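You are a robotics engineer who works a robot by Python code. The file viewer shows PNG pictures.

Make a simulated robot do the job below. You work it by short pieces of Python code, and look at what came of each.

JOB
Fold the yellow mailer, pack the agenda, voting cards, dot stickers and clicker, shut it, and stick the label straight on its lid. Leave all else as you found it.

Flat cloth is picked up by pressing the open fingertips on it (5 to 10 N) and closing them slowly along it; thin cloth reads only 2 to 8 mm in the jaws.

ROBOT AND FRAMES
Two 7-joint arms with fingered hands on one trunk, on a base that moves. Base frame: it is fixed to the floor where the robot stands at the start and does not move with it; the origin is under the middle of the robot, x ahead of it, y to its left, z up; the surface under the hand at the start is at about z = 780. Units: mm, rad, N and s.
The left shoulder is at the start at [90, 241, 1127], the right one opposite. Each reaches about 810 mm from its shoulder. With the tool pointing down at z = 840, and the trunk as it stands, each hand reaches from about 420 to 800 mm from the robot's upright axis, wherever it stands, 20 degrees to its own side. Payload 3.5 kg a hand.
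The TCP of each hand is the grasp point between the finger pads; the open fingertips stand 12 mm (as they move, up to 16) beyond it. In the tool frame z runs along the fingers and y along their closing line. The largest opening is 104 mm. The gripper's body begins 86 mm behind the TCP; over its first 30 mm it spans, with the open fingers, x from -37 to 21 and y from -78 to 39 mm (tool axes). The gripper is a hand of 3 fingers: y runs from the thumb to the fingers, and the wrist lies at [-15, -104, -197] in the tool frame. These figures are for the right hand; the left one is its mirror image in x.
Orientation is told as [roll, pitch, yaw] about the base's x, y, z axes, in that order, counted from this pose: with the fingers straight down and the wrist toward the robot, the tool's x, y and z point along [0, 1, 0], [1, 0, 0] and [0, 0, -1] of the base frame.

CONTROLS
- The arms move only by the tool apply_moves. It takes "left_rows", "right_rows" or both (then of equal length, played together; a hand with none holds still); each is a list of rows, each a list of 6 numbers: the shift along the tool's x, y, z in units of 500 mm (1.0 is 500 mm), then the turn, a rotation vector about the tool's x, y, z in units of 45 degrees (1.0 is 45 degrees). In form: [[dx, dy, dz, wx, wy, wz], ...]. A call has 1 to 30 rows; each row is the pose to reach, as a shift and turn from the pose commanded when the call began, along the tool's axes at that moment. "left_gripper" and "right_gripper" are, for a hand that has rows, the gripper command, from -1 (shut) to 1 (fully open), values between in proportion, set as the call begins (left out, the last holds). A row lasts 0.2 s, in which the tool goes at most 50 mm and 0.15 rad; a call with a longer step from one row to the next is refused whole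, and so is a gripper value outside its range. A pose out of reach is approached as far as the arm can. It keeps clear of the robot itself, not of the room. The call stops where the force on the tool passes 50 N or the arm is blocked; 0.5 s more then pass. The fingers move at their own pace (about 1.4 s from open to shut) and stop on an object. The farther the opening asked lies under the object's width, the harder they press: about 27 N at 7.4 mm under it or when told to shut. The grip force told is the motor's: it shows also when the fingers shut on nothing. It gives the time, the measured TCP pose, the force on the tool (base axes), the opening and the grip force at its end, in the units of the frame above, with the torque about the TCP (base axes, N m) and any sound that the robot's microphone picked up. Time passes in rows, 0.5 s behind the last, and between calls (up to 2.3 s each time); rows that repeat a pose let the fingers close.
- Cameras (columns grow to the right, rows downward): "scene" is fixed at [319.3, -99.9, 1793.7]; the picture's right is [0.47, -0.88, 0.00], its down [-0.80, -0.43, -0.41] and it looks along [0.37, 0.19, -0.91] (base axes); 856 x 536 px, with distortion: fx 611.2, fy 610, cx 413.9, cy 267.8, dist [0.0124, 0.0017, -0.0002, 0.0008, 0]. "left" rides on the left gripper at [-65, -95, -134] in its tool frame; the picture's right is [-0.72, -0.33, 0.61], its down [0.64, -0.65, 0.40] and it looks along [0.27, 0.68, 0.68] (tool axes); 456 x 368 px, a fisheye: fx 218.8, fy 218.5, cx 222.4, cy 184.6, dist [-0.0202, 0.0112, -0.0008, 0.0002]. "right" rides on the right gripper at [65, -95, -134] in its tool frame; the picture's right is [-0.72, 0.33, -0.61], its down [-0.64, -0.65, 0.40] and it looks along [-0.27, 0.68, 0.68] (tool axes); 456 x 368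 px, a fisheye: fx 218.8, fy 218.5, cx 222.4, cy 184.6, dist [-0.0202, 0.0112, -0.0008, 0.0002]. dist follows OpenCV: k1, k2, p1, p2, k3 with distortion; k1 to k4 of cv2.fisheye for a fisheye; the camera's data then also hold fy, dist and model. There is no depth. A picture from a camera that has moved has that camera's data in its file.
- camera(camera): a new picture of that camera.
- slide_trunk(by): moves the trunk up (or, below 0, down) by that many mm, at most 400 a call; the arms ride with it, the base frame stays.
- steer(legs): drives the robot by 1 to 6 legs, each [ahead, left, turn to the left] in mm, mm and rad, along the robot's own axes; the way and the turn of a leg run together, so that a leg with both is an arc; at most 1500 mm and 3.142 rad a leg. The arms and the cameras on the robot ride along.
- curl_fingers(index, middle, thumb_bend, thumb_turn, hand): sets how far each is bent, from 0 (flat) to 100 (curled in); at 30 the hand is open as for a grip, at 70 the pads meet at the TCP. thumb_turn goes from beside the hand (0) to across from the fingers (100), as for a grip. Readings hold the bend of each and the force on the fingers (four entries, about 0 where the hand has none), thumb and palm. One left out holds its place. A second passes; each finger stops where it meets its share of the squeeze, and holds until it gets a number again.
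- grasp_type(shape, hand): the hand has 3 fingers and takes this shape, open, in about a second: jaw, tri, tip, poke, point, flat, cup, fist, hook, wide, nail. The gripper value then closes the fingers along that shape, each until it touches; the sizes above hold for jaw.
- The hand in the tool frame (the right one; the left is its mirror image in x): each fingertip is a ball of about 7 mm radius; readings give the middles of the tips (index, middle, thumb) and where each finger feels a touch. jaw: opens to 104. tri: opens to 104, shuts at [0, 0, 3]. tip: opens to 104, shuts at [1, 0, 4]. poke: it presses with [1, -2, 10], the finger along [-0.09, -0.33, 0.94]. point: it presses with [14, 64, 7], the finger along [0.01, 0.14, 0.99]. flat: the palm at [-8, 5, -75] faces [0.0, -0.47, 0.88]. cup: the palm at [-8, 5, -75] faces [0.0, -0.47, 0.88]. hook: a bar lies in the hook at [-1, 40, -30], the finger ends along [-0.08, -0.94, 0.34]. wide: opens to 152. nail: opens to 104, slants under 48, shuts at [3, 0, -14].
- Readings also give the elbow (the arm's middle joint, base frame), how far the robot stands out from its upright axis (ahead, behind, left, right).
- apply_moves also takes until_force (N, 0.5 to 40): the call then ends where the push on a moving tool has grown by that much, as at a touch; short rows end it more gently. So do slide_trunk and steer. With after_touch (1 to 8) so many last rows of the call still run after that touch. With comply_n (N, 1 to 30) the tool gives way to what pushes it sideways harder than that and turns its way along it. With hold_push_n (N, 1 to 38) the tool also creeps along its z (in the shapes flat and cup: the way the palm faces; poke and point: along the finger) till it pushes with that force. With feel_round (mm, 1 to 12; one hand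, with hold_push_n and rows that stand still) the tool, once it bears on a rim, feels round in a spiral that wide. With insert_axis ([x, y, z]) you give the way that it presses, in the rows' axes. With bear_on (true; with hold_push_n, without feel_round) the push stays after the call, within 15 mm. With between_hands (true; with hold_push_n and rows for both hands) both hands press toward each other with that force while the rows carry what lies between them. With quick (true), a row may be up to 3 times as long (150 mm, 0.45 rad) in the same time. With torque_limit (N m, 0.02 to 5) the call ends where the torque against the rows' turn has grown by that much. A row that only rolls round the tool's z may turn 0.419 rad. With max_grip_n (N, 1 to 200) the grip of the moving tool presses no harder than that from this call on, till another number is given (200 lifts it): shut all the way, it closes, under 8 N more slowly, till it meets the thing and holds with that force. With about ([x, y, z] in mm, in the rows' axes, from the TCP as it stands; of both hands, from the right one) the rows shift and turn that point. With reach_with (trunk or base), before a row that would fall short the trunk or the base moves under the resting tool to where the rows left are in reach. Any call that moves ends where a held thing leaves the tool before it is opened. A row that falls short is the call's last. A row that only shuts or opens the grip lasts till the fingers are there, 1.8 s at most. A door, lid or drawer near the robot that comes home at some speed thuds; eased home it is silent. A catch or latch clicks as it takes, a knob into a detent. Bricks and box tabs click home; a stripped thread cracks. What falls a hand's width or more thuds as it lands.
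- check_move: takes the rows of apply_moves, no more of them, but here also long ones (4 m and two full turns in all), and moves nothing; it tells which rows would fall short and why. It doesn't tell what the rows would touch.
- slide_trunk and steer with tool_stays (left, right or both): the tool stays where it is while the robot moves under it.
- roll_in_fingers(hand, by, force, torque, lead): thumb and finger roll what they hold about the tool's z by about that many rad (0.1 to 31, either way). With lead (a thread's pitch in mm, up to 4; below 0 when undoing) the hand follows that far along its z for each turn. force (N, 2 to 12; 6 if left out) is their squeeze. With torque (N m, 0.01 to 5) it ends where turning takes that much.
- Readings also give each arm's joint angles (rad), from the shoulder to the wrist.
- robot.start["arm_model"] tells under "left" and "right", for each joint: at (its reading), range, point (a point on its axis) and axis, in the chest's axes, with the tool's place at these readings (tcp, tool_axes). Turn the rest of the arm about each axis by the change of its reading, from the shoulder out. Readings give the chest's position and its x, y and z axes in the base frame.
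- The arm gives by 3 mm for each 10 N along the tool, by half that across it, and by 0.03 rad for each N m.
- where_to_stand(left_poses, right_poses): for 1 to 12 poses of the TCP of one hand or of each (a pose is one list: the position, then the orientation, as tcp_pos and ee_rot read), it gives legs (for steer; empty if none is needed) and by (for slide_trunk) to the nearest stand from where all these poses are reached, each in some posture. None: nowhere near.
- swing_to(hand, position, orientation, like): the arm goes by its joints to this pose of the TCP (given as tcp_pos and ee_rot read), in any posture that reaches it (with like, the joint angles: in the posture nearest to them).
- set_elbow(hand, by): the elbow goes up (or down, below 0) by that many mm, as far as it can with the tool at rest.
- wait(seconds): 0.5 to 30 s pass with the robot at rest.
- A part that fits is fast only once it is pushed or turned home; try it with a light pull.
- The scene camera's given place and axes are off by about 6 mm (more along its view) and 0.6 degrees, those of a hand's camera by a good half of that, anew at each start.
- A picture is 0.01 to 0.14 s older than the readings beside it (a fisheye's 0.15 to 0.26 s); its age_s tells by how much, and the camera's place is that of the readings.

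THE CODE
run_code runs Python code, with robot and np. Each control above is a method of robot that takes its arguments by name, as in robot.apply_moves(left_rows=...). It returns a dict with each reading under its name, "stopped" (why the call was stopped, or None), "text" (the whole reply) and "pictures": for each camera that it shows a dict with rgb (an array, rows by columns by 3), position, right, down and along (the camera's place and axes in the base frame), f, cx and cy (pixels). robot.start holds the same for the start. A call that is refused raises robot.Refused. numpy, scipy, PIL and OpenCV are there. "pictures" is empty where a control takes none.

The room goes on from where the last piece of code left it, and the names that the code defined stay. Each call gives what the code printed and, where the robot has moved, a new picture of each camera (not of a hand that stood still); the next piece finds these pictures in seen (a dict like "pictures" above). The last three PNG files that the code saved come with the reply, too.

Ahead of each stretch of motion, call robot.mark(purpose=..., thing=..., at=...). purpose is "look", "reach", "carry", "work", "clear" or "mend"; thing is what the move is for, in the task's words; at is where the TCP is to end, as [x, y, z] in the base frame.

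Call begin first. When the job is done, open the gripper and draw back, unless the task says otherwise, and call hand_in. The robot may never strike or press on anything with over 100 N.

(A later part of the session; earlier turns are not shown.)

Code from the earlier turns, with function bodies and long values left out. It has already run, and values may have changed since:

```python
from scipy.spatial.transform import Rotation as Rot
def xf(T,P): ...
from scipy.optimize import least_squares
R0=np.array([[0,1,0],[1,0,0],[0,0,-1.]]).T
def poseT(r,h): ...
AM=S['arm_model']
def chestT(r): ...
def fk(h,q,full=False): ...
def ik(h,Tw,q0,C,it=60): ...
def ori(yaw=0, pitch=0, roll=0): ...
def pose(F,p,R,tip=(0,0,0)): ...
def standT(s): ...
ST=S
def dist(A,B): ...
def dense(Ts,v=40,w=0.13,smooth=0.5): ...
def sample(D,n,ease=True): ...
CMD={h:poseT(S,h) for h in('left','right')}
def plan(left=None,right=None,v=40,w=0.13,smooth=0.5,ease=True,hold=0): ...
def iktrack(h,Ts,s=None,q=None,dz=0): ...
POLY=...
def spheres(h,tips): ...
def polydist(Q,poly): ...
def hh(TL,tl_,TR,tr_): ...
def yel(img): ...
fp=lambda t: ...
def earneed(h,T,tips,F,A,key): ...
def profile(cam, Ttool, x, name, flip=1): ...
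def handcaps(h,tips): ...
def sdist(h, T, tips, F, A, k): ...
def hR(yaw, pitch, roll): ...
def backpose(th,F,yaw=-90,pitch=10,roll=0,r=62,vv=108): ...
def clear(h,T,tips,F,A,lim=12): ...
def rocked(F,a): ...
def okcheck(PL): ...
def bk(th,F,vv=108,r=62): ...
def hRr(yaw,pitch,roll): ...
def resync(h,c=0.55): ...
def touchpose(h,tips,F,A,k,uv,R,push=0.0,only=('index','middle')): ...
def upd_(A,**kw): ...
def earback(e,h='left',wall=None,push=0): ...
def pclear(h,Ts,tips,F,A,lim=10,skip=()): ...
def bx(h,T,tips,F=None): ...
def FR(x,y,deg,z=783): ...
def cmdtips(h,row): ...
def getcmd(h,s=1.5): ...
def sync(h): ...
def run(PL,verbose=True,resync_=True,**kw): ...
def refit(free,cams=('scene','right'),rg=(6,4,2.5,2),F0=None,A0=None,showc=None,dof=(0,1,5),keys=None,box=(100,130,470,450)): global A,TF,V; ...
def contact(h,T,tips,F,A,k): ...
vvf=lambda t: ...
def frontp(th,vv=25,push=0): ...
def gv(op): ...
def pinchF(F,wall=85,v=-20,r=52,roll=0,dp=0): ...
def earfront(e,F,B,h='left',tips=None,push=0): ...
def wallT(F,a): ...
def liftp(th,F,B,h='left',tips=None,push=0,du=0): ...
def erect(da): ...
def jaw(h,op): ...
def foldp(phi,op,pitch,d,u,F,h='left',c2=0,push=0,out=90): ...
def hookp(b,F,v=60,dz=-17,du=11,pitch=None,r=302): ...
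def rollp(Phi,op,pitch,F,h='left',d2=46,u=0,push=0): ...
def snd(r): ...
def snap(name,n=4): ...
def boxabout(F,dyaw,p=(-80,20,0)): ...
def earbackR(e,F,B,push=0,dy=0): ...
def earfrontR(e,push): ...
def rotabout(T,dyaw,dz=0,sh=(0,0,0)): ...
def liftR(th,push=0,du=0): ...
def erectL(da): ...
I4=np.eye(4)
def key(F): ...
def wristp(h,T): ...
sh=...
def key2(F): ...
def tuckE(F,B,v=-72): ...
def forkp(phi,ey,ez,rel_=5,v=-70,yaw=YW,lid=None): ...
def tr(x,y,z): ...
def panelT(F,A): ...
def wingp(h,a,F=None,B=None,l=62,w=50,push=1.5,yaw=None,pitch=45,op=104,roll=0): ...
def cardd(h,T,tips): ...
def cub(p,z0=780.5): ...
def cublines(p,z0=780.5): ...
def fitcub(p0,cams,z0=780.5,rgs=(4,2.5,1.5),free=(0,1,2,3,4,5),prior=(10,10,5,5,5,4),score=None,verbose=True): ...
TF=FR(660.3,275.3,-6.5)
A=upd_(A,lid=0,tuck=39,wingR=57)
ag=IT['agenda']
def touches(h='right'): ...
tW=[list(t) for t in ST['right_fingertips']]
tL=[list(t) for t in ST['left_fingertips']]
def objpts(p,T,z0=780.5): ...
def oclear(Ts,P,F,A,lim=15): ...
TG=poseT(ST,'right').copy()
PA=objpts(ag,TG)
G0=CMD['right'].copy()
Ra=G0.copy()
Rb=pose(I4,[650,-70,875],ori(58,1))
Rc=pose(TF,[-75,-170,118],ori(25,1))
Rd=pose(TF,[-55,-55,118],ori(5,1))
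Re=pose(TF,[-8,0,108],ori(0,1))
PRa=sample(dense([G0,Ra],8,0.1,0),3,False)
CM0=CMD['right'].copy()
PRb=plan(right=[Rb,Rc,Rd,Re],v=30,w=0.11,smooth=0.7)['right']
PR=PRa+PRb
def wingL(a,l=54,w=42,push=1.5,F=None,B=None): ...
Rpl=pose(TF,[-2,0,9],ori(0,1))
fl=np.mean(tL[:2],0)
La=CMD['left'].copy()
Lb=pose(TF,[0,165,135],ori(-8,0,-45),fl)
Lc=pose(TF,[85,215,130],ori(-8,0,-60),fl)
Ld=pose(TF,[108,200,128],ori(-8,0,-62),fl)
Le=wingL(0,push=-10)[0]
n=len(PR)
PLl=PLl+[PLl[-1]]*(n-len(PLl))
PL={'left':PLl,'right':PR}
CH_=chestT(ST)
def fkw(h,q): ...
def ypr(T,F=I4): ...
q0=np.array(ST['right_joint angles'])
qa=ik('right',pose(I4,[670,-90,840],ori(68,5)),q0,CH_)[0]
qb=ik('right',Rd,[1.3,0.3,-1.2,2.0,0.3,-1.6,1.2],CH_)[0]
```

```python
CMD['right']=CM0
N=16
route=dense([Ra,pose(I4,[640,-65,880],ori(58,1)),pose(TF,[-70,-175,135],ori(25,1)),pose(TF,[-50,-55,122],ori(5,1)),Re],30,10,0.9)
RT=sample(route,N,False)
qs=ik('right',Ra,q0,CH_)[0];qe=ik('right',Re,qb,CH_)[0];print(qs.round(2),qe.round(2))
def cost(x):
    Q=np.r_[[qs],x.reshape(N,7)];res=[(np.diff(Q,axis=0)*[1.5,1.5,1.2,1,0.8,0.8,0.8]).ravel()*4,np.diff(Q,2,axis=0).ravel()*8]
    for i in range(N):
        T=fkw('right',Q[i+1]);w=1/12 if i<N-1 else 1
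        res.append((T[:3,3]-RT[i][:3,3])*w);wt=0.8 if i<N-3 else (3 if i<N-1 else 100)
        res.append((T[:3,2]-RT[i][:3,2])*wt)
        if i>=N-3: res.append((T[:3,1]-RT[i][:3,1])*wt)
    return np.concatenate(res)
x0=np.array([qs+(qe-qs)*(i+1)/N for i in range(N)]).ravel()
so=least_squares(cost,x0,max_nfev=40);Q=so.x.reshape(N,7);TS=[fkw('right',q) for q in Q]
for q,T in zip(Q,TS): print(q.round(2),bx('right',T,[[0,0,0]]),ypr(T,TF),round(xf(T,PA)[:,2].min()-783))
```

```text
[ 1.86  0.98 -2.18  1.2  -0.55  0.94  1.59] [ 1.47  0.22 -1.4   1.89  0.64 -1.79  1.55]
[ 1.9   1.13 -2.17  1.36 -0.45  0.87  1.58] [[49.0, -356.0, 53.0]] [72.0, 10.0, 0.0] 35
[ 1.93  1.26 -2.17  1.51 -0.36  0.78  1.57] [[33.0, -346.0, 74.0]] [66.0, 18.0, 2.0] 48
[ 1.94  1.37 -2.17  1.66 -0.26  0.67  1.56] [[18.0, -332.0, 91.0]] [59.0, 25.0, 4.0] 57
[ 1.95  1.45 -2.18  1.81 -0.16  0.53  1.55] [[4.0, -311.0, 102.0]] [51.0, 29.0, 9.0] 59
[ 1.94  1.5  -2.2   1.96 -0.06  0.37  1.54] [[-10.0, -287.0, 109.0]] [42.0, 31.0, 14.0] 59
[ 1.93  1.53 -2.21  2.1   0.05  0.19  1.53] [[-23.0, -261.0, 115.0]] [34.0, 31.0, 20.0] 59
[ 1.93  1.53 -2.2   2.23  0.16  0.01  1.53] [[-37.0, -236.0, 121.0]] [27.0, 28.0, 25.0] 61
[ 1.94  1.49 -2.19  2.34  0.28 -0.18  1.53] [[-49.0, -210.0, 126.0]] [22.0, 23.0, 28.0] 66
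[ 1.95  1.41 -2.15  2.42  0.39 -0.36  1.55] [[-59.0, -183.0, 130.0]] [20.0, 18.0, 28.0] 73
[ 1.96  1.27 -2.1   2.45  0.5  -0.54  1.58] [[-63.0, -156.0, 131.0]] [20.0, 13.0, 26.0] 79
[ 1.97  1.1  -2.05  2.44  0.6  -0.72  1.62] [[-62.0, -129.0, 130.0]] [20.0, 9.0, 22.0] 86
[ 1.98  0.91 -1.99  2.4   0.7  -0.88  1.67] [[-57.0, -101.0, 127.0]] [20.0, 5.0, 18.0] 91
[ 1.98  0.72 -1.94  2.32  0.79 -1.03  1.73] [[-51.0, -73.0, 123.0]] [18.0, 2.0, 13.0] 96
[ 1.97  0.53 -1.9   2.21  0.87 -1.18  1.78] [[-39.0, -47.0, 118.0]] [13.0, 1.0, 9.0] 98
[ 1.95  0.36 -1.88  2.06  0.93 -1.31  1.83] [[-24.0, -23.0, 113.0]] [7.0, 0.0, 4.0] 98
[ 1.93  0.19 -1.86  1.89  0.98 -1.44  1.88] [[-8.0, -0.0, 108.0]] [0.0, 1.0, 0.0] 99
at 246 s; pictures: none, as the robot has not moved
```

```python
route=dense([Ra,pose(I4,[655,-65,905],ori(58,1)),pose(TF,[-45,-185,170],ori(25,1)),pose(TF,[-42,-55,140],ori(5,1)),Re],30,10,0.9)
N=18;RT=sample(route,N,False)
x0=np.array([qs+(qe-qs)*(i+1)/N for i in range(N)]).ravel()
so=least_squares(cost,x0,max_nfev=40);Q=so.x.reshape(N,7);TS=[fkw('right',q) for q in Q];TS[-1]=Re
PR=PRa+TS[:-1]+sample(dense([TS[-2],Re],5,0.1,0),2,False)
qq=q0.copy();prev=CMD['right']
for T in PR:
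    for Tk in sample(dense([prev,T],5,0.1,0),3,False): qq,ep,er,pts=ik('right',Tk,qq,CH_)
    print(np.round(dist(prev,T),2),qq.round(2),round(ep),bx('right',T,[[0,0,0]]),ypr(T,TF),round(xf(T,PA)[:,2].min()-783),pts[3].round());prev=T
print(pclear('right',PR[3:],tW,TF,A,25),oclear(PR,PA,TF,A,30))
def wingL(a,l=54,w=42,push=1.5,F=None,B=None):
    F=TF if F is None else F;B=upd_(A if B is None else B,wingL=a)
    yaw=np.interp(a,[0,60,140],[-8,0,10]);roll=np.interp(a,[0,140],[-62,-58]);Rw=F[:3,:3]@ori(yaw,0,roll);Tp=panelT(F,B)['wingL']
    T=np.eye(4);T[:3,:3]=Rw;T[:3,3]=xf(Tp,[156+l,113+w,0])-Rw@np.mean(tL[:2],0)
    d=xf(np.linalg.inv(Tp)@T,np.array(tL[:2]))[:,2].max()+7+3-push;T[:3,3]-=Tp[:3,2]*d;return T,B
for a in (0,15,30,70,110,140):
    T,B=wingL(a);print(a,bx('left',T,tL),clear('left',T,tL,TF,B,20),hh(T,tL,Rpl,tW))
Le=wingL(0,push=-10)[0]
PLl=plan(left=[La,Lb,Lc,Ld,Le],v=22,w=0.11,smooth=0.5)['left'];print(len(PLl),pclear('left',PLl,tL,TF,A,15))
n=len(PR);PLl=PLl+[PLl[-1]]*(n-len(PLl))
print([hh(a,tL,b,tW)[2] for a,b in zip(PLl,PR)])
PL={'left':PLl,'right':PR};okcheck(PL)
```

```text
[8.33 0.  ] [ 1.81  0.97 -2.17  1.17 -0.53  0.93  1.56] 0 [[65.0, -364.0, 13.0]] [77.0, 1.0, 0.0] 4 [ 413. -194. 1119.]
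[8.33 0.  ] [ 1.84  0.98 -2.17  1.19 -0.54  0.93  1.57] 0 [[65.0, -364.0, 22.0]] [77.0, 1.0, 0.0] 13 [ 411. -196. 1123.]
[8.33 0.  ] [ 1.86  0.98 -2.18  1.2  -0.55  0.94  1.59] 0 [[65.0, -364.0, 30.0]] [77.0, 1.0, 0.0] 21 [ 409. -197. 1128.]
[26.53  0.18] [ 1.88  1.12 -2.13  1.34 -0.48  0.86  1.59] 0 [[57.0, -357.0, 54.0]] [72.0, 10.0, -1.0] 36 [ 374. -219. 1128.]
[26.9   0.18] [ 1.88  1.25 -2.09  1.48 -0.4   0.77  1.59] 0 [[48.0, -350.0, 79.0]] [66.0, 18.0, -1.0] 54 [ 339. -235. 1125.]
[25.62  0.17] [ 1.87  1.37 -2.05  1.62 -0.31  0.65  1.58] 0 [[39.0, -341.0, 101.0]] [59.0, 25.0, 1.0] 71 [ 307. -245. 1122.]
[24.14  0.15] [ 1.85  1.45 -2.03  1.76 -0.21  0.52  1.57] 0 [[30.0, -327.0, 118.0]] [52.0, 31.0, 4.0] 81 [ 281. -250. 1119.]
[25.    0.13] [ 1.83  1.51 -2.01  1.91 -0.11  0.37  1.55] 0 [[19.0, -308.0, 130.0]] [44.0, 34.0, 8.0] 85 [ 263. -253. 1117.]
[26.49  0.12] [ 1.81  1.55 -2.01  2.05 -0.    0.21  1.53] 0 [[7.0, -286.0, 138.0]] [35.0, 35.0, 14.0] 87 [ 253. -254. 1116.]
[26.94  0.11] [ 1.81  1.56 -2.    2.18  0.06  0.04  1.56] 0 [[-5.0, -263.0, 145.0]] [28.0, 33.0, 19.0] 90 [ 249. -254. 1116.]
[27.   0.1] [ 2.    1.55 -2.18  2.29  0.22 -0.13  1.5 ] 0 [[-16.0, -239.0, 153.0]] [22.0, 31.0, 23.0] 94 [ 253. -254. 1118.]
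[26.87  0.08] [ 2.03  1.5  -2.17  2.39  0.32 -0.31  1.52] 0 [[-27.0, -216.0, 159.0]] [19.0, 27.0, 24.0] 101 [ 267. -252. 1122.]
[26.1   0.08] [ 2.06  1.42 -2.15  2.45  0.41 -0.47  1.55] 0 [[-36.0, -192.0, 163.0]] [18.0, 23.0, 24.0] 108 [ 292. -249. 1132.]
[25.09  0.08] [ 2.09  1.29 -2.13  2.47  0.5  -0.61  1.59] 0 [[-42.0, -167.0, 163.0]] [18.0, 18.0, 23.0] 112 [ 327. -238. 1146.]
[25.41  0.09] [ 2.11  1.13 -2.1   2.46  0.58 -0.74  1.65] 0 [[-44.0, -142.0, 160.0]] [19.0, 14.0, 20.0] 115 [ 369. -219. 1164.]
[26.44  0.09] [ 2.12  0.95 -2.07  2.43  0.67 -0.85  1.71] 0 [[-43.0, -116.0, 154.0]] [19.0, 10.0, 17.0] 116 [ 410. -190. 1182.]
[26.87  0.09] [ 2.13  0.78 -2.04  2.37  0.76 -0.96  1.77] 0 [[-42.0, -90.0, 148.0]] [17.0, 6.0, 14.0] 117 [ 447. -153. 1196.]
[26.44  0.09] [ 2.12  0.6  -2.02  2.29  0.85 -1.05  1.82] 0 [[-39.0, -65.0, 140.0]] [15.0, 3.0, 10.0] 116 [ 476. -112. 1206.]
[25.92  0.1 ] [ 2.11  0.44 -2.    2.18  0.93 -1.15  1.87] 0 [[-31.0, -42.0, 131.0]] [11.0, 1.0, 7.0] 113 [ 499.  -68. 1209.]
[26.69  0.11] [ 2.08  0.29 -1.99  2.04  1.   -1.23  1.92] 0 [[-20.0, -21.0, 119.0]] [6.0, 1.0, 3.0] 106 [ 515.  -25. 1207.]
[13.19  0.06] [ 2.07  0.22 -1.99  1.97  1.03 -1.28  1.94] 0 [[-14.0, -10.0, 114.0]] [3.0, 1.0, 2.0] 102 [ 520.   -3. 1204.]
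[13.19  0.06] [ 2.05  0.15 -1.99  1.89  1.06 -1.32  1.96] 0 [[-8.0, -0.0, 108.0]] [-0.0, 1.0, -0.0] 99 [ 524.   18. 1199.]
{'wingR-index': (8.0, 0.61), 'wingR-middle': (3.0, 0.64), 'wingR-middle1': (9.0, 0.7), 'lid-middle1': (20.0, 1.0)} {'wingR': (1, 16)}
0 [[88.0, 151.0, 134.0], [90.0, 159.0, 118.0], [24.0, 164.0, 129.0]] ['wingL-index -1'] ('thumb', 'cam', 134)
15 [[78.0, 152.0, 134.0], [79.0, 160.0, 118.0], [13.0, 163.0, 129.0]] ['wingL-index -1'] ('thumb', 'cam', 125)
30 [[68.0, 150.0, 134.0], [69.0, 159.0, 118.0], [3.0, 159.0, 129.0]] ['wingL-index -1'] ('thumb', 'cam', 114)
70 [[45.0, 135.0, 134.0], [45.0, 144.0, 118.0], [-21.0, 138.0, 129.0]] ['wingL-index -1'] ('thumb', 'cam', 83)
110 [[37.0, 106.0, 134.0], [36.0, 115.0, 118.0], [-29.0, 103.0, 129.0]] ['wingL-index -1'] ('thumb', 'cam', 58)
140 [[45.0, 84.0, 134.0], [43.0, 93.0, 118.0], [-21.0, 77.0, 129.0]] ['wingL-index -1'] ('thumb', 'palm', 49)
19 {'wingL-index': (11.0, 1.0)}
[329, 335, 344, 348, 357, 368, 376, 379, 379, 377, 370, 359, 348, 337, 321, 291, 249, 205, 174, 158, 149, 140]
left 22 every row is in reach
right 22 every row is in reach
at 246 s; pictures: scene
```

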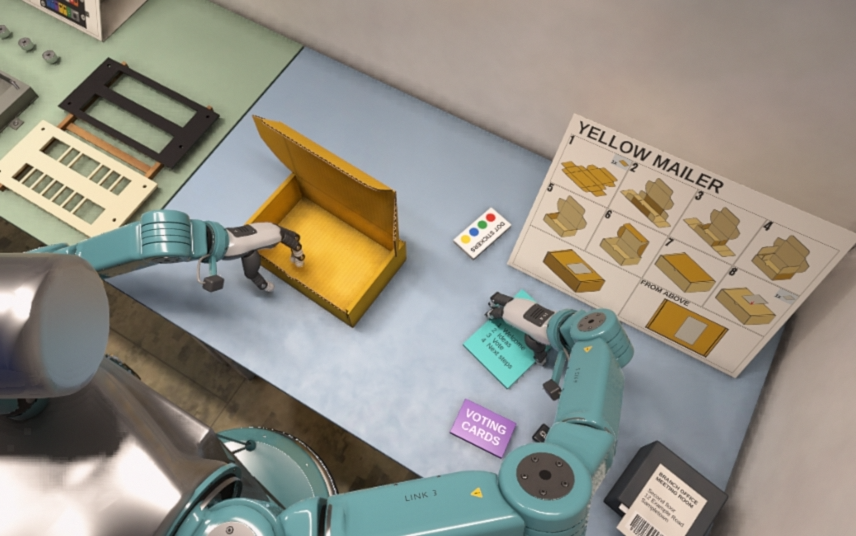

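```python
Ph,Rh,Nh=spheres('right',tW);sel=np.array([n not in('wrist','cam') for n in Nh]);PALL=np.r_[Ph[sel][::2],PA[:56:2]];RALL=np.r_[Rh[sel][::2],np.zeros(28)]
PT=panelT(TF,A);INV={k:np.linalg.inv(PT[k]) for k in('wingR','topR','front')}
def mind(T):
    W=xf(T,PALL);return np.array([(polydist(xf(INV[k],W),POLY[k])-RALL).min() for k in INV])
route=dense([Ra,pose(I4,[650,-65,900],ori(58,1)),pose(TF,[-58,-185,160],ori(25,1)),pose(TF,[-58,-45,130],ori(5,1)),Re],30,10,0.9)
N=16;RT=sample(route,N,False)
def cost2(x):
    Q=x.reshape(N,7);ex=[np.maximum(Q[:,3]-2.42,0)*60]
    for i in range(4,N-1): ex.append(np.maximum(22-mind(fkw('right',Q[i])),0)*0.6)
    return np.r_[cost(x),np.concatenate(ex)]
x0=np.array([np.interp(np.linspace(1/N,1,N),np.linspace(1/18,1,18),Q[:,j]) for j in range(7)]).T.ravel()
import time;t_=time.time()
so=least_squares(cost2,x0,max_nfev=12);Q2=so.x.reshape(N,7);TS=[fkw('right',q) for q in Q2];TS[-1]=Re;print(time.time()-t_)
D_=dense([Ra]+TS,32,0.13,0.3);PR=PRa+sample(D_,int(np.ceil(D_[2]))+2,True)
qq=q0.copy();prev=CMD['right']
for T in PR:
    for Tk in sample(dense([prev,T],5,0.1,0),3,False): qq,ep,er,pts=ik('right',Tk,qq,CH_)
    print(np.round(dist(prev,T),2),qq.round(2),round(ep),bx('right',T,[[0,0,0]]),ypr(T,TF),mind(T).round());prev=T
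print(pclear('right',PR[3:],tW,TF,A,25),oclear(PR,PA,TF,A,30))
PLl=plan(left=[La,Lb,Lc,Ld,Le],v=22,w=0.11,smooth=0.5)['left'];n=len(PR);PLl=(PLl+[PLl[-1]]*n)[:n];print(n,dist(PLl[-1],Le))
print([hh(a,tL,b,tW)[2] for a,b in zip(PLl,PR)])
PL={'left':PLl,'right':PR};okcheck(PL)
```

```text
16.43267297744751
[8.33 0.  ] [ 1.81  0.97 -2.17  1.17 -0.53  0.93  1.56] 0 [[65.0, -364.0, 13.0]] [77.0, 1.0, 0.0] [174. 178. 194.]
[8.33 0.  ] [ 1.84  0.98 -2.17  1.19 -0.54  0.93  1.57] 0 [[65.0, -364.0, 22.0]] [77.0, 1.0, 0.0] [173. 178. 194.]
[8.33 0.  ] [ 1.86  0.98 -2.18  1.2  -0.55  0.94  1.59] 0 [[65.0, -364.0, 30.0]] [77.0, 1.0, 0.0] [171. 177. 194.]
[9.37 0.06] [ 1.87  1.03 -2.16  1.25 -0.52  0.92  1.59] 0 [[61.0, -362.0, 38.0]] [76.0, 4.0, -0.0] [168. 171. 189.]
[18.8   0.12] [ 1.87  1.12 -2.13  1.34 -0.47  0.88  1.58] 0 [[54.0, -357.0, 55.0]] [72.0, 10.0, -0.0] [155. 160. 181.]
[19.36  0.12] [ 1.87  1.21 -2.09  1.43 -0.41  0.83  1.58] 0 [[47.0, -351.0, 72.0]] [68.0, 16.0, 0.0] [140. 152. 173.]
[19.58  0.12] [ 1.86  1.3  -2.06  1.52 -0.34  0.77  1.57] 0 [[39.0, -345.0, 89.0]] [64.0, 22.0, 1.0] [125. 146. 167.]
[20.    0.12] [ 1.85  1.37 -2.04  1.62 -0.26  0.7   1.55] 0 [[31.0, -335.0, 104.0]] [59.0, 27.0, 3.0] [112. 143. 162.]
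[21.93  0.12] [ 1.83  1.44 -2.02  1.74 -0.16  0.6   1.53] 0 [[20.0, -321.0, 117.0]] [53.0, 31.0, 6.0] [ 99. 139. 156.]
[24.94  0.12] [ 1.8   1.49 -2.01  1.87 -0.06  0.48  1.51] 0 [[8.0, -301.0, 126.0]] [46.0, 34.0, 12.0] [ 85. 135. 148.]
[27.48  0.12] [ 1.78  1.53 -2.    2.    0.05  0.34  1.49] 0 [[-5.0, -278.0, 134.0]] [38.0, 35.0, 18.0] [ 71. 129. 134.]
[29.03  0.12] [ 1.77  1.55 -2.    2.13  0.15  0.2   1.49] 0 [[-19.0, -254.0, 141.0]] [30.0, 33.0, 25.0] [ 59. 117. 119.]
[29.84  0.11] [ 1.83  1.54 -2.05  2.24  0.08  0.04  1.68] 0 [[-32.0, -228.0, 147.0]] [24.0, 30.0, 30.0] [ 46. 110. 110.]
[29.8  0.1] [ 2.29  1.47 -2.49  2.34  0.17 -0.11  1.74] 0 [[-45.0, -201.0, 152.0]] [21.0, 25.0, 33.0] [ 28. 100. 101.]
[29.68  0.1 ] [ 2.33  1.34 -2.5   2.4   0.28 -0.25  1.79] 0 [[-55.0, -173.0, 153.0]] [20.0, 19.0, 33.0] [20. 85. 85.]
[28.92  0.11] [ 2.33  1.17 -2.47  2.42  0.38 -0.38  1.87] 0 [[-62.0, -145.0, 149.0]] [21.0, 13.0, 31.0] [20. 70. 72.]
[28.24  0.12] [ 2.34  0.95 -2.42  2.41  0.51 -0.5   1.95] 0 [[-62.0, -118.0, 144.0]] [21.0, 7.0, 27.0] [21. 51. 62.]
[28.65  0.12] [ 2.36  0.73 -2.37  2.36  0.65 -0.61  2.01] 0 [[-59.0, -90.0, 138.0]] [19.0, 3.0, 22.0] [22. 36. 51.]
[28.1   0.12] [ 2.37  0.51 -2.33  2.29  0.8  -0.7   2.06] 0 [[-53.0, -63.0, 132.0]] [17.0, -0.0, 16.0] [32. 32. 42.]
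[25.46  0.12] [ 2.37  0.33 -2.29  2.2   0.94 -0.79  2.08] 0 [[-44.0, -40.0, 125.0]] [13.0, -1.0, 11.0] [41. 34. 36.]
[23.93  0.12] [ 2.35  0.17 -2.27  2.08  1.06 -0.88  2.1 ] 0 [[-30.0, -22.0, 118.0]] [8.0, -1.0, 6.0] [46. 36. 33.]
[21.96  0.12] [ 2.33  0.04 -2.26  1.96  1.17 -0.97  2.11] 0 [[-15.0, -7.0, 111.0]] [3.0, 0.0, 2.0] [49. 44. 25.]
[10.73  0.06] [ 2.32 -0.02 -2.26  1.89  1.22 -1.02  2.11] 0 [[-8.0, -0.0, 108.0]] [0.0, 1.0, -0.0] [51. 50. 25.]
{'wingR-index': (23.0, 0.57), 'wingR-middle': (18.0, 0.59), 'wingR-middle1': (19.0, 0.65), 'lid-middle1': (20.0, 1.0)} {'wingR': (21, 16), 'outR': (27, 18), 'topR': (26, 18), 'inR': (27, 18), 'front': (29, 20)}
23 (np.float64(0.0), np.float64(1.9478500595061828e-16))
[329, 335, 344, 354, 363, 373, 384, 395, 402, 403, 398, 389, 380, 369, 353, 321, 276, 228, 192, 172, 158, 147, 140]
left 23 every row is in reach
right 23 every row is in reach
at 246 s; pictures: scene
```

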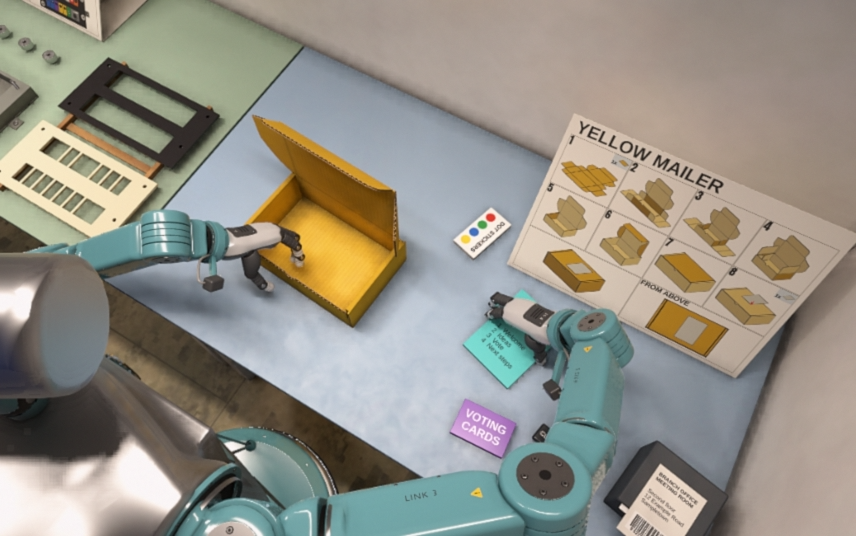

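```python
def track(h,Ts,q,prev,sub=3):
    out=[]
    for T in Ts:
        for Tk in sample(dense([prev,T],5,0.1,0),sub,False): q,ep,er,pts=ik(h,Tk,q,CH_)
        out.append(np.r_[q,ep]);prev=T
    return np.array(out)
def bump(Ts,ax,dl,c=12,sg=4.0):
    out=[]
    for i,T in enumerate(Ts):
        T=T.copy();g=np.exp(-0.5*((i-c)/sg)**2)*(3<=i<len(Ts)-1);T[:3,:3]=T[:3,:3]@Rot.from_rotvec(np.array(ax)*np.radians(dl)*g).as_matrix();out.append(T)
    return out
for dl in (-9,-6,-3,0,3,6,9):
    Tb_=bump(PR,(1,0,0),dl);Qt=track('right',Tb_,q0,CMD['right']);print(dl,np.abs(np.diff(Qt[:,:7],axis=0)).max(0).round(2),Qt[-1].round(2),ypr(Tb_[12],TF),np.min([mind(T) for T in Tb_],0).round(),Qt[:,3].max().round(2))
```

```text
-9 [0.63 0.8  0.61 0.27 1.14 0.36 1.07] [ 2.6  -0.32 -2.54  1.89  1.4  -0.59  2.27  0.  ] [19.0, 37.0, 33.0] [19. 34. 24.] 2.46
-6 [0.56 0.62 0.57 0.18 1.39 0.39 1.4 ] [ 2.6  -0.32 -2.54  1.89  1.4  -0.58  2.27  0.  ] [21.0, 35.0, 32.0] [20. 34. 25.] 2.43
-3 [0.63 1.07 0.58 0.17 1.59 0.37 1.45] [ 2.6  -0.32 -2.54  1.89  1.4  -0.59  2.27  0.  ] [23.0, 32.0, 31.0] [20. 33. 25.] 2.4
0 [0.46 0.22 0.45 0.13 0.15 0.16 0.19] [ 2.32 -0.02 -2.26  1.89  1.22 -1.02  2.11  0.  ] [24.0, 30.0, 30.0] [20. 32. 25.] 2.42
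3 [0.26 0.21 0.25 0.13 1.49 0.25 1.32] [ 2.25  0.04 -2.19  1.89  1.18 -1.1   2.07  0.12] [26.0, 27.0, 29.0] [18. 31. 25.] 2.4
6 [0.19 0.21 0.18 0.18 1.3  0.41 1.05] [ 2.37 -0.06 -2.31  1.89  1.25 -0.94  2.14  0.  ] [28.0, 25.0, 28.0] [17. 31. 25.] 2.37
9 [0.15 0.2  0.19 0.18 1.36 0.41 1.1 ] [ 2.37 -0.06 -2.31  1.89  1.25 -0.94  2.14  0.13] [29.0, 22.0, 28.0] [15. 30. 25.] 2.34
at 246 s; pictures: none, as the robot has not moved
```

```python
PL1={'right':PR[:11]+[sample(dense([PR[10],PR[11]],5,0.1,0),2,False)[0]],'left':PLl[:12]}
print(bx('left',PLl[11],tL))
robot.mark(purpose='carry',thing='agenda',at=[float(v) for v in Rpl[:3,3]])
r=run(PL1);touches();print(r['right_elbow'],r['chest position'])
```

```text
[[31.0, 178.0, 140.0], [32.0, 189.0, 126.0], [-34.0, 192.0, 136.0]]
t 249.3 stopped: None sound: []
  right [619.5  13.1 919.6] [ 21.72 -34.26  27.5 ] F [-0.4, -0.3, -1.2] open 95.0 g 14.6 ff [10.2, 5.4, 0.0, 0.0, 15.8, 0.0] q [ 1.73  1.54 -1.95  2.06  0.09  0.27  1.51]
  left [681.4 463.5 919.4] [-50.65  -0.23 -14.44] F [0.0, -0.2, 0.3] open 49.6 g 0.0 ff [0.1, 0.0, 0.0, 0.1, 0.1, 0.1] q [ 0.57  0.65 -0.08  1.84  1.42 -1.27  0.45]
tips [[6.3, 55.9, 3.1], [-11.3, 56.9, 4.0], [-0.1, -58.0, 2.3]] z [950.6 945.1 885.1] touch [[5.9, 52.6, 3.0], [-10.9, 52.2, 4.4], [-0.8, -53.2, 2.8]] [948.7, 942.3, 887.3] [33.0, 32.0, 30.0, 97.0]
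[255.9, -254.6, 1114.6] [222.8, 289.0, 1130.0]
at 249 s; pictures: scene, right, left
```

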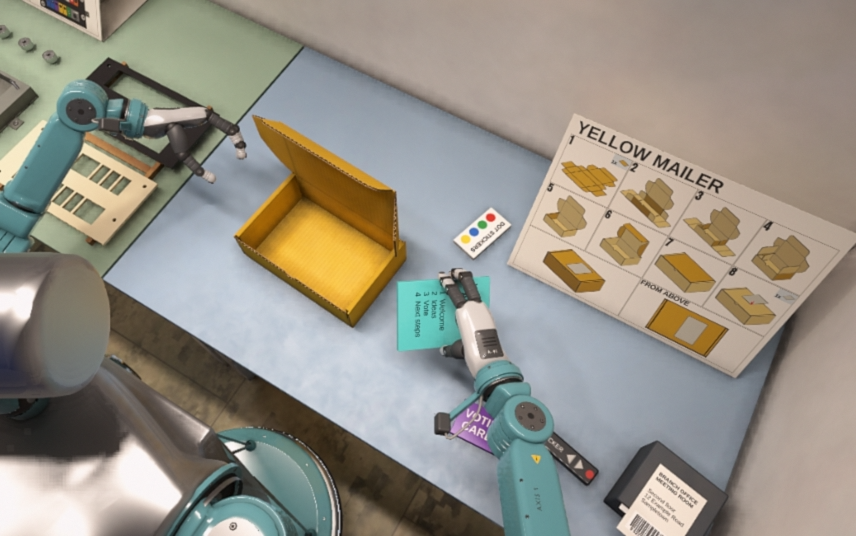

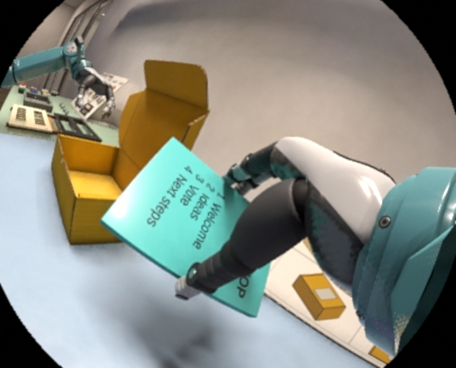

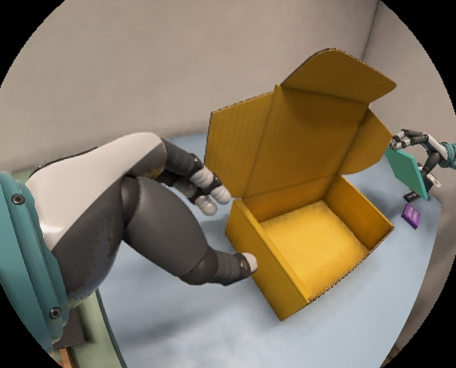

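```python
refit(['lid','tuck','wingR','wingL'],cams=('scene','left','right'),showc=('left','right'),rg=(6,4,2.5,2))
CH_=chestT(ST);qs=np.array(ST['right_joint angles']);qs=ik('right',CMD['right'],qs,CH_)[0];print(qs.round(2))
Re=pose(TF,[-8,0,108],ori(0,1));PT=panelT(TF,A);INV={k:np.linalg.inv(PT[k]) for k in('wingR','topR','front')}
def nullv(h,q):
    T,pts,axs=fk(h,q,True);J=np.r_[np.cross(axs,T[:3,3]-pts).T/300,axs.T];v=np.linalg.svd(J)[2][-1];return v
N=11;route=dense([CMD['right'],pose(TF,[-58,-185,155],ori(25,1)),pose(TF,[-58,-45,130],ori(5,1)),Re],30,10,0.9);RT=sample(route,N,False)
def cost3(x):
    Q=np.r_[[qs],x.reshape(N,7)];ex=[np.maximum(Q[1:,3]-2.42,0)*60,[abs(nullv('right',(Q[i]+Q[i+1])/2)@(Q[i+1]-Q[i]))*40 for i in range(N)]]
    for i in range(1,N): ex.append(np.maximum(22-mind(fkw('right',Q[i])),0)*0.6)
    return np.r_[cost(x),np.concatenate(ex)]
x0=np.array([np.interp(np.linspace(1/N,1,N),np.linspace(0,1,11),np.r_[qs[j],Q2[-10:,j]-(Q2[5,j]-qs[j])*(j in(0,2))]) for j in range(7)]).T.ravel()
so=least_squares(cost3,x0,max_nfev=20);Q3=so.x.reshape(N,7);TS=[fkw('right',q) for q in Q3];TS[-1]=Re
print(Q3.round(2))
D_=dense([CMD['right']]+TS,32,0.125,0.2);PR=sample(D_,int(np.ceil(D_[2]))+1,True)
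Qt=track('right',PR,qs,CMD['right'])
for q,T in zip(Qt,PR): print(q.round(2),bx('right',T,[[0,0,0]]),ypr(T,TF),mind(T).round())
```

```text
fit [660.9 277.4 783.    0.    0.   -6.7] {'lid': (np.float64(0.5), 0.1), 'tuck': (np.float64(38.8), 0.2), 'wingR': (np.float64(59.8), 0.5), 'wingL': (np.float64(0.5), 0.5)} n [484, 521, 406] med 0.95
[ 1.73  1.54 -1.95  2.07  0.08  0.27  1.52]
[[ 1.72  1.55 -1.95  2.18  0.16  0.13  1.51]
 [ 1.71  1.53 -1.93  2.28  0.23 -0.01  1.53]
 [ 1.74  1.49 -1.94  2.37  0.31 -0.16  1.55]
 [ 1.78  1.42 -1.95  2.42  0.41 -0.29  1.57]
 [ 1.81  1.29 -1.95  2.43  0.52 -0.43  1.6 ]
 [ 1.86  1.12 -1.93  2.41  0.63 -0.6   1.65]
 [ 1.91  0.94 -1.91  2.37  0.72 -0.79  1.71]
 [ 1.95  0.73 -1.9   2.31  0.81 -0.96  1.76]
 [ 1.97  0.54 -1.89  2.21  0.88 -1.13  1.82]
 [ 1.98  0.35 -1.89  2.06  0.95 -1.27  1.87]
 [ 1.97  0.17 -1.9   1.88  1.01 -1.4   1.91]]
[ 1.73  1.55 -1.95  2.13  0.1   0.2   1.53  0.08] [[-19.0, -256.0, 140.0]] [31.0, 33.0, 24.0] [ 61. 119. 120.]
[ 1.73  1.54 -1.95  2.24  0.13  0.05  1.58  0.06] [[-33.0, -230.0, 145.0]] [27.0, 31.0, 28.0] [ 49. 109. 109.]
[ 1.91  1.5  -2.12  2.34  0.19 -0.1   1.63  0.01] [[-45.0, -204.0, 149.0]] [23.0, 27.0, 31.0] [ 31. 102. 103.]
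[ 1.95  1.43 -2.14  2.4   0.29 -0.24  1.66  0.01] [[-57.0, -177.0, 150.0]] [21.0, 22.0, 33.0] [24. 84. 84.]
[ 1.97  1.31 -2.13  2.43  0.39 -0.37  1.71  0.  ] [[-64.0, -149.0, 145.0]] [20.0, 16.0, 34.0] [21. 69. 69.]
[ 2.01  1.13 -2.12  2.42  0.51 -0.52  1.77  0.  ] [[-63.0, -120.0, 141.0]] [20.0, 10.0, 32.0] [20. 47. 58.]
[ 2.05  0.95 -2.09  2.39  0.63 -0.68  1.82  0.  ] [[-59.0, -93.0, 138.0]] [19.0, 6.0, 28.0] [21. 33. 46.]
[ 2.08  0.76 -2.07  2.34  0.73 -0.82  1.87  0.  ] [[-55.0, -70.0, 133.0]] [18.0, 3.0, 22.0] [28. 28. 37.]
[ 2.1   0.59 -2.05  2.27  0.83 -0.94  1.9   0.  ] [[-49.0, -50.0, 128.0]] [15.0, 1.0, 17.0] [37. 29. 31.]
[ 2.11  0.44 -2.04  2.18  0.92 -1.05  1.93  0.  ] [[-39.0, -33.0, 122.0]] [12.0, -0.0, 11.0] [42. 31. 31.]
[ 2.11  0.3  -2.03  2.07  0.99 -1.15  1.96  0.  ] [[-27.0, -19.0, 116.0]] [7.0, -0.0, 6.0] [46. 35. 30.]
[ 2.1   0.18 -2.03  1.95  1.06 -1.24  1.98  0.  ] [[-14.0, -6.0, 111.0]] [3.0, 0.0, 2.0] [48. 44. 25.]
[ 2.09  0.12 -2.03  1.88  1.09 -1.28  1.99  0.1 ] [[-8.0, -0.0, 108.0]] [0.0, 1.0, -0.0] [50. 50. 25.]
at 249 s; pictures: l.png, r.png
```

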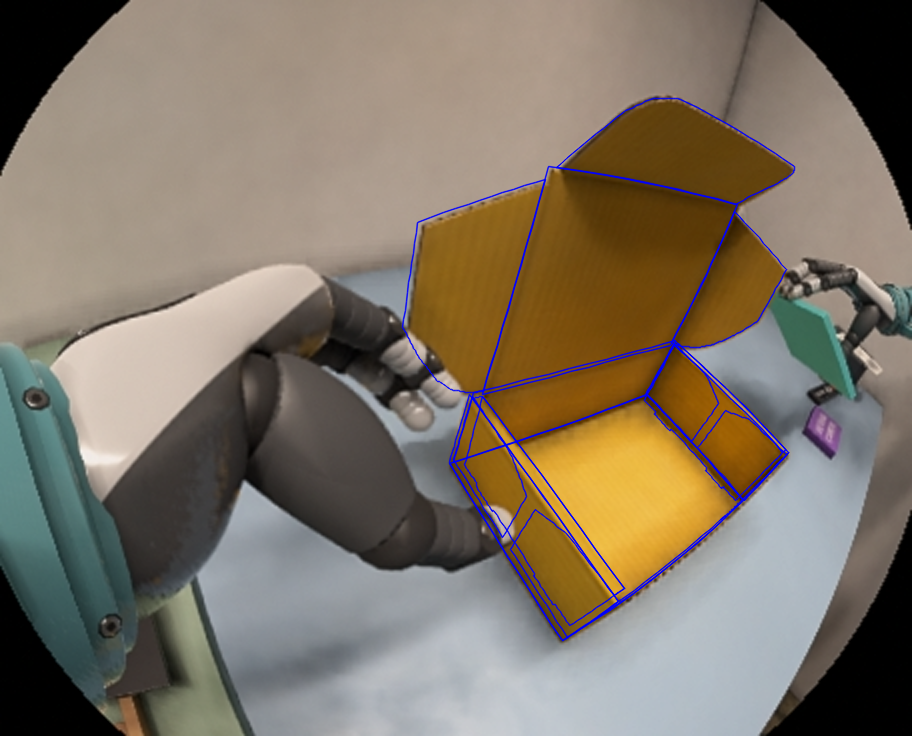

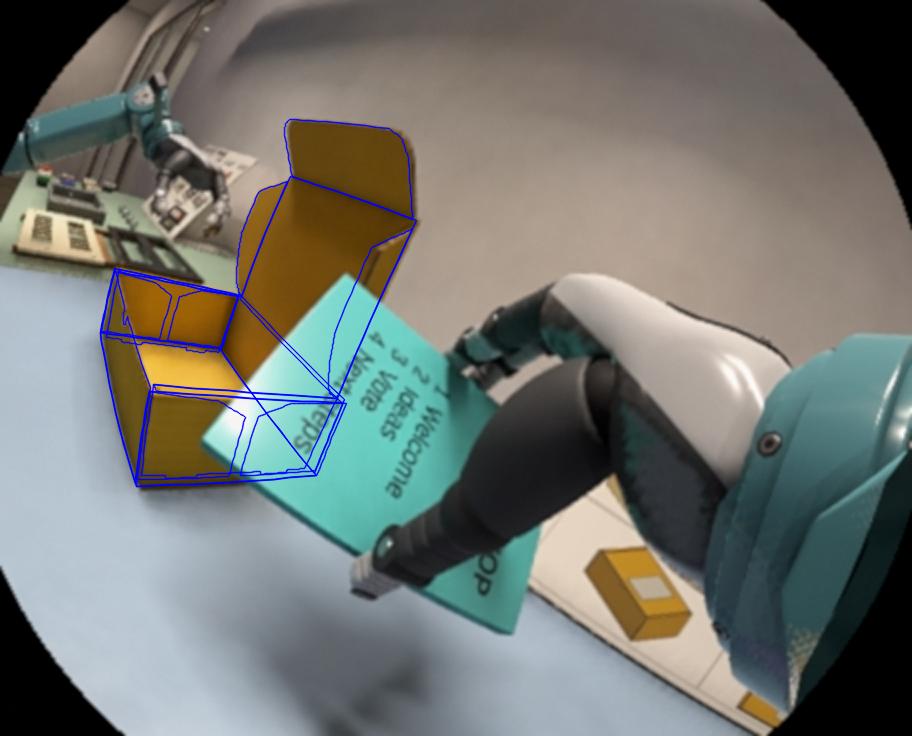

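```python
TF=FR(660.6,276.3,-6.6);A=upd_(A,lid=0.3,tuck=39,wingR=57,wingL=0)
Le=wingL(0,push=-10)[0];Lc=pose(TF,[80,213,130],ori(-8,0,-59),fl);Ld=pose(TF,[104,198,128],ori(-8,0,-62),fl)
n=len(PR);PLl=sample(dense([CMD['left'],Lc,Ld,Le],22,0.11,0.5),n);print(pclear('left',PLl,tL,TF,A,15))
PL={'left':PLl,'right':PR}
if okcheck(PL):
    r=run(PL);touches();print(r['right_elbow'])
    refit(['lid','wingL'],cams=('scene','left','right'),showc=('scene','left','right'),rg=(5,3,2),box=(180,60,480,350))
```

```text
{'wingL-index': (11.0, 1.0)}
left 13 every row is in reach
right 13 every row is in reach
t 252.5 stopped: None sound: []
  left [746.6 427.  912.2] [-61.71   0.   -14.73] F [-0.4, 0.8, -0.5] open 49.6 g 0.0 ff [0.0, 0.1, 0.1, 0.0, 0.1, 0.0] q [ 0.76  0.47 -0.16  1.46  1.48 -1.23  0.3 ]
  right [652.4 278.3 890.4] [ 0.   -0.97 -6.7 ] F [0.6, -0.3, -0.3] open 97.5 g 14.7 ff [9.7, 5.4, 0.1, 0.0, 14.2, 0.0] q [ 1.88  0.19 -1.81  1.88  0.96 -1.49  1.85]
tips [[6.5, 54.8, 3.9], [-11.2, 55.3, 3.5], [-0.1, -58.0, 2.3]] z [887.4 887.8 887.1] touch [[6.0, 50.4, 4.1], [-11.7, 52.2, 3.8], [-0.6, -54.7, 2.5]] [887.2, 887.5, 887.0] [33.0, 32.0, 32.0, 98.0]
[532.0, 5.3, 1151.5]
fit [661.2 274.5 783.    0.    0.   -6.7] {'lid': (np.float64(0.7), 0.1), 'wingL': (np.float64(2.5), 0.3)} n [293, 248, 356] med 0.63
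at 253 s; pictures: scene, right, left, s.png, l.png, r.png
```

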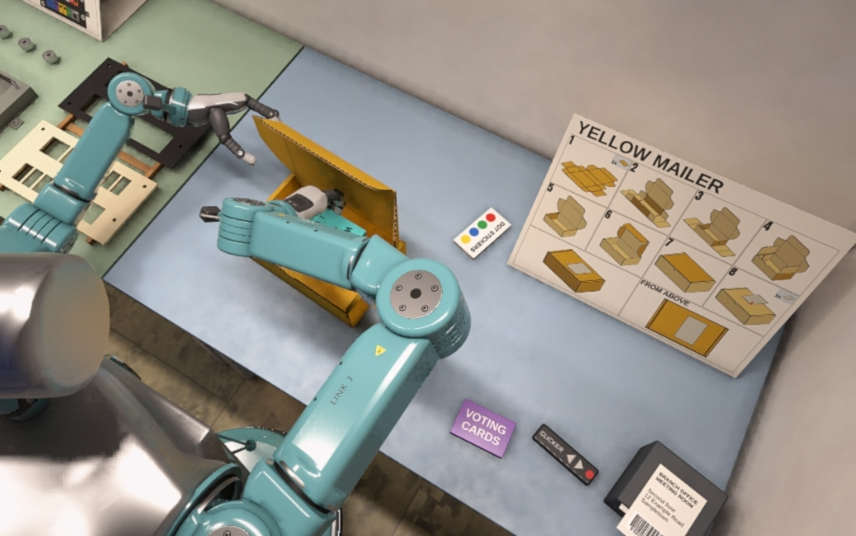

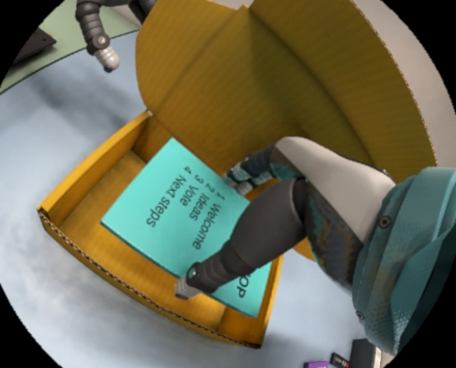

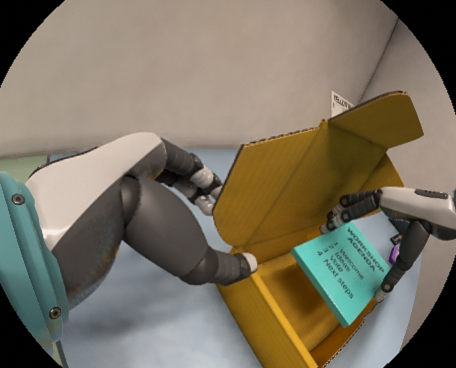

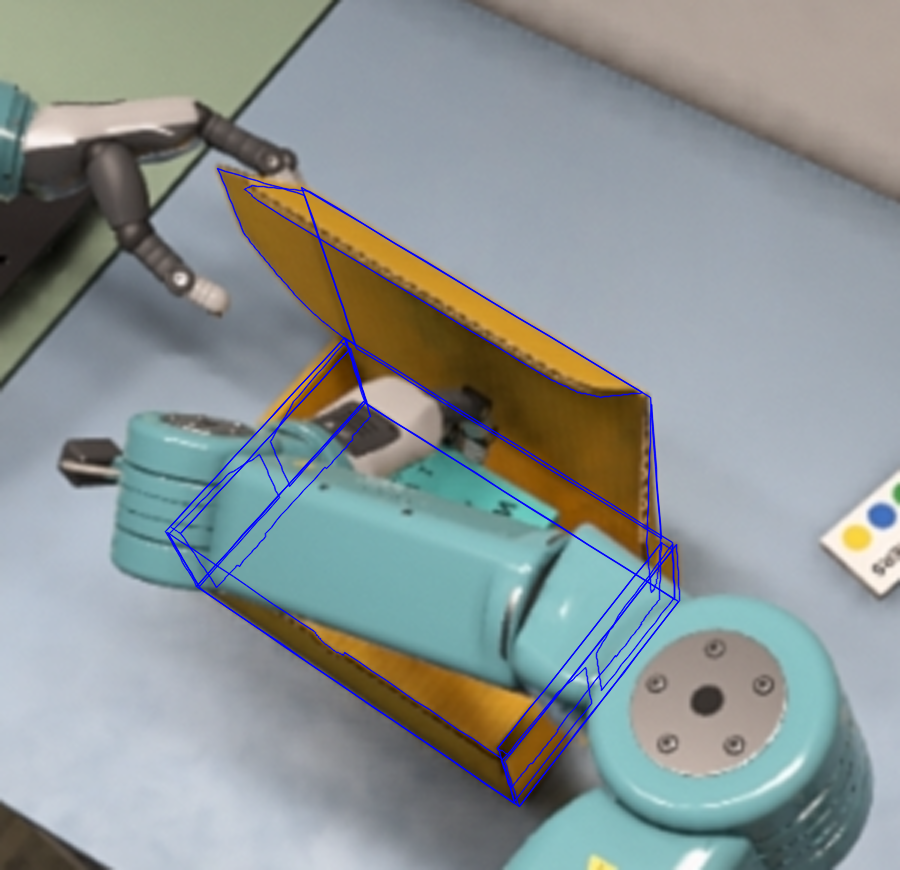

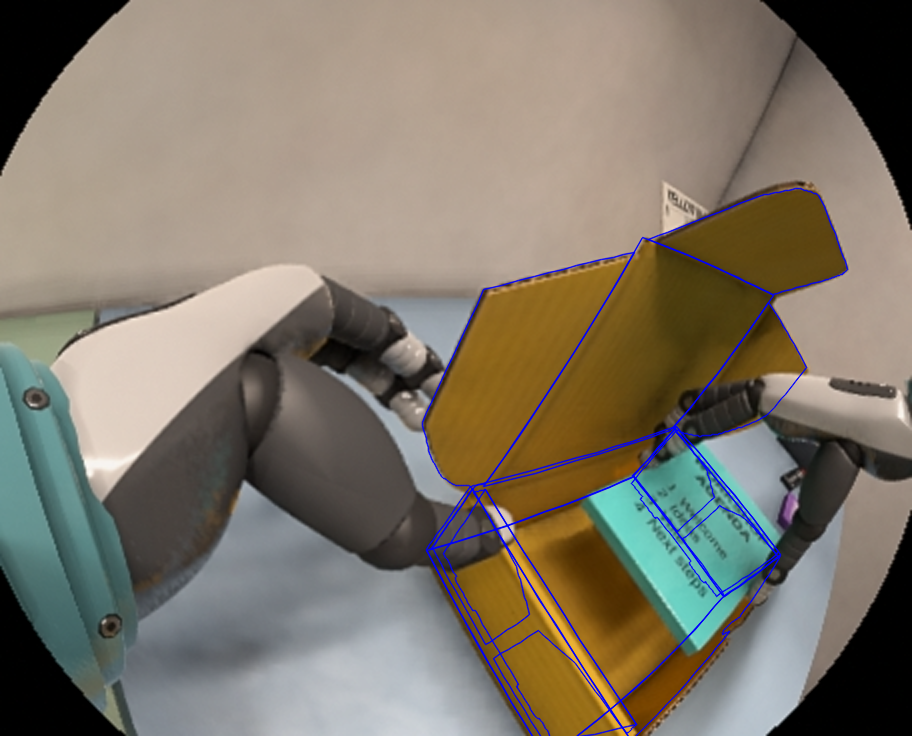

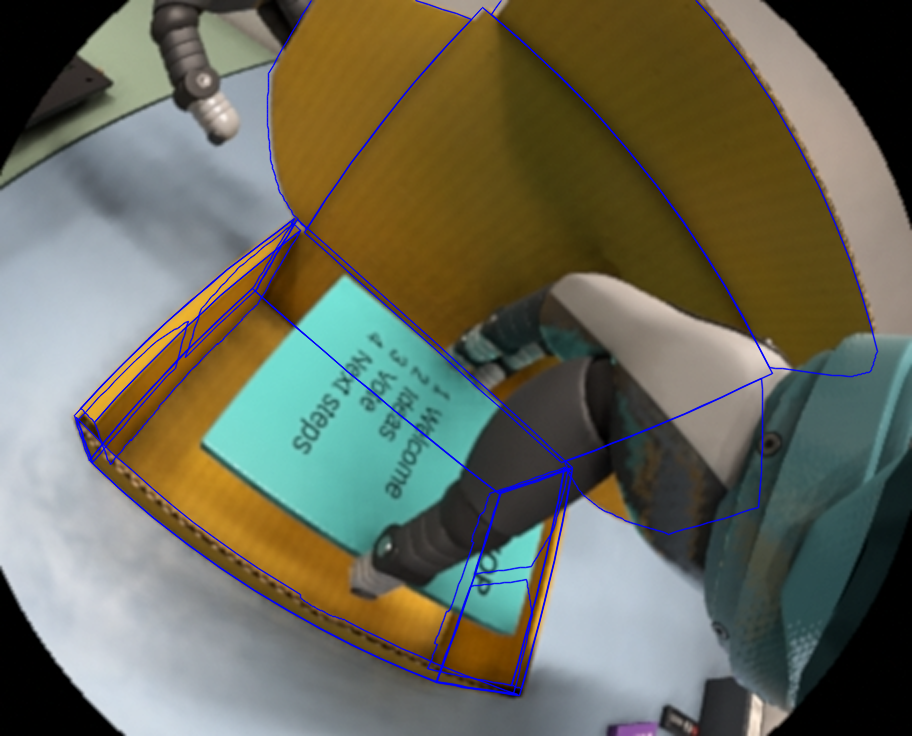

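```python
TF=FR(660.6,275.4,-6.6);A=upd_(A,lid=0.5,wingL=0.5);tW=[list(t) for t in ST['right_fingertips']]
print(bx('right',poseT(ST,'right'),[[0,0,0]]+tW),bx('right',CMD['right'],[[0,0,0]]))
W=[pose(TF,[-4.5,0,85],ori(0,1)),pose(TF,[-3.5,0,17],ori(0,0.7))]
PL=plan(right=W,v=18,w=0.1,smooth=0.3);print(pclear('right',PL['right'],tW,TF,A,15))
if okcheck(PL):
    robot.mark(purpose='carry',thing='agenda',at=[float(v) for v in xf(TF,[-3.5,0,9])])
    r=run(PL);touches()
    if not r['stopped'] and np.linalg.norm(r['right_contact_force'])<4:
        r=run({'right':sample(dense([CMD['right'],pose(TF,[-3.5,0,-1],ori(0,0.7))],3,0.1,0),6,False)},until_force=16);touches()
```

```text
[[-8.0, 2.0, 107.0], [46.0, 8.0, 104.0], [47.0, -9.0, 105.0], [-66.0, 2.0, 104.0]] [[-8.0, 2.0, 108.0]]
{'front-thumb': (10.0, 0.4), 'base-thumb': (6.0, 1.0), 'table-thumb': (8.0, 1.0)}
right 7 every row is in reach
t 254.4 stopped: None sound: []
  right [657.2 276.8 799. ] [ 0.   -0.86 -6.47] F [-0.5, -0.2, -1.3] open 97.4 g 15.2 ff [9.7, 5.4, 0.1, 0.1, 14.2, 0.0] q [ 1.72  0.16 -1.95  1.78  0.77 -1.38  1.93]
tips [[6.5, 54.8, 3.9], [-11.2, 55.3, 3.5], [-0.1, -58.0, 2.3]] z [795.9 796.3 795.8] touch [[6.4, 50.6, 3.6], [-11.5, 52.6, 3.6], [0.3, -54.4, 2.8]] [796.2, 796.2, 795.4] [33.0, 32.0, 22.0, 98.0]
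t 256.2 stopped: stopped in row 6 (right hand): the force on the tool changed by as much as was asked; the commanded pose now lies on the row's line, as far along as the tool got sound: []
  right [659.1 276.4 795. ] [ 0.4  -0.92 -6.65] F [1.6, -0.4, 3.6] open 99.6 g 15.3 ff [10.4, 5.2, 0.1, 0.0, 15.0, 0.0] q [ 1.7   0.16 -1.95  1.77  0.75 -1.37  1.92]
tips [[6.5, 54.8, 3.9], [-11.1, 55.4, 2.6], [0.0, -59.0, 1.9]] z [792.  793.2 792.2] touch [[6.2, 51.7, 3.8], [-11.3, 50.6, 2.8], [-0.1, -53.6, 2.7]] [792.1, 792.9, 791.4] [33.0, 33.0, 30.0, 97.0]
at 256 s; pictures: scene, right
```

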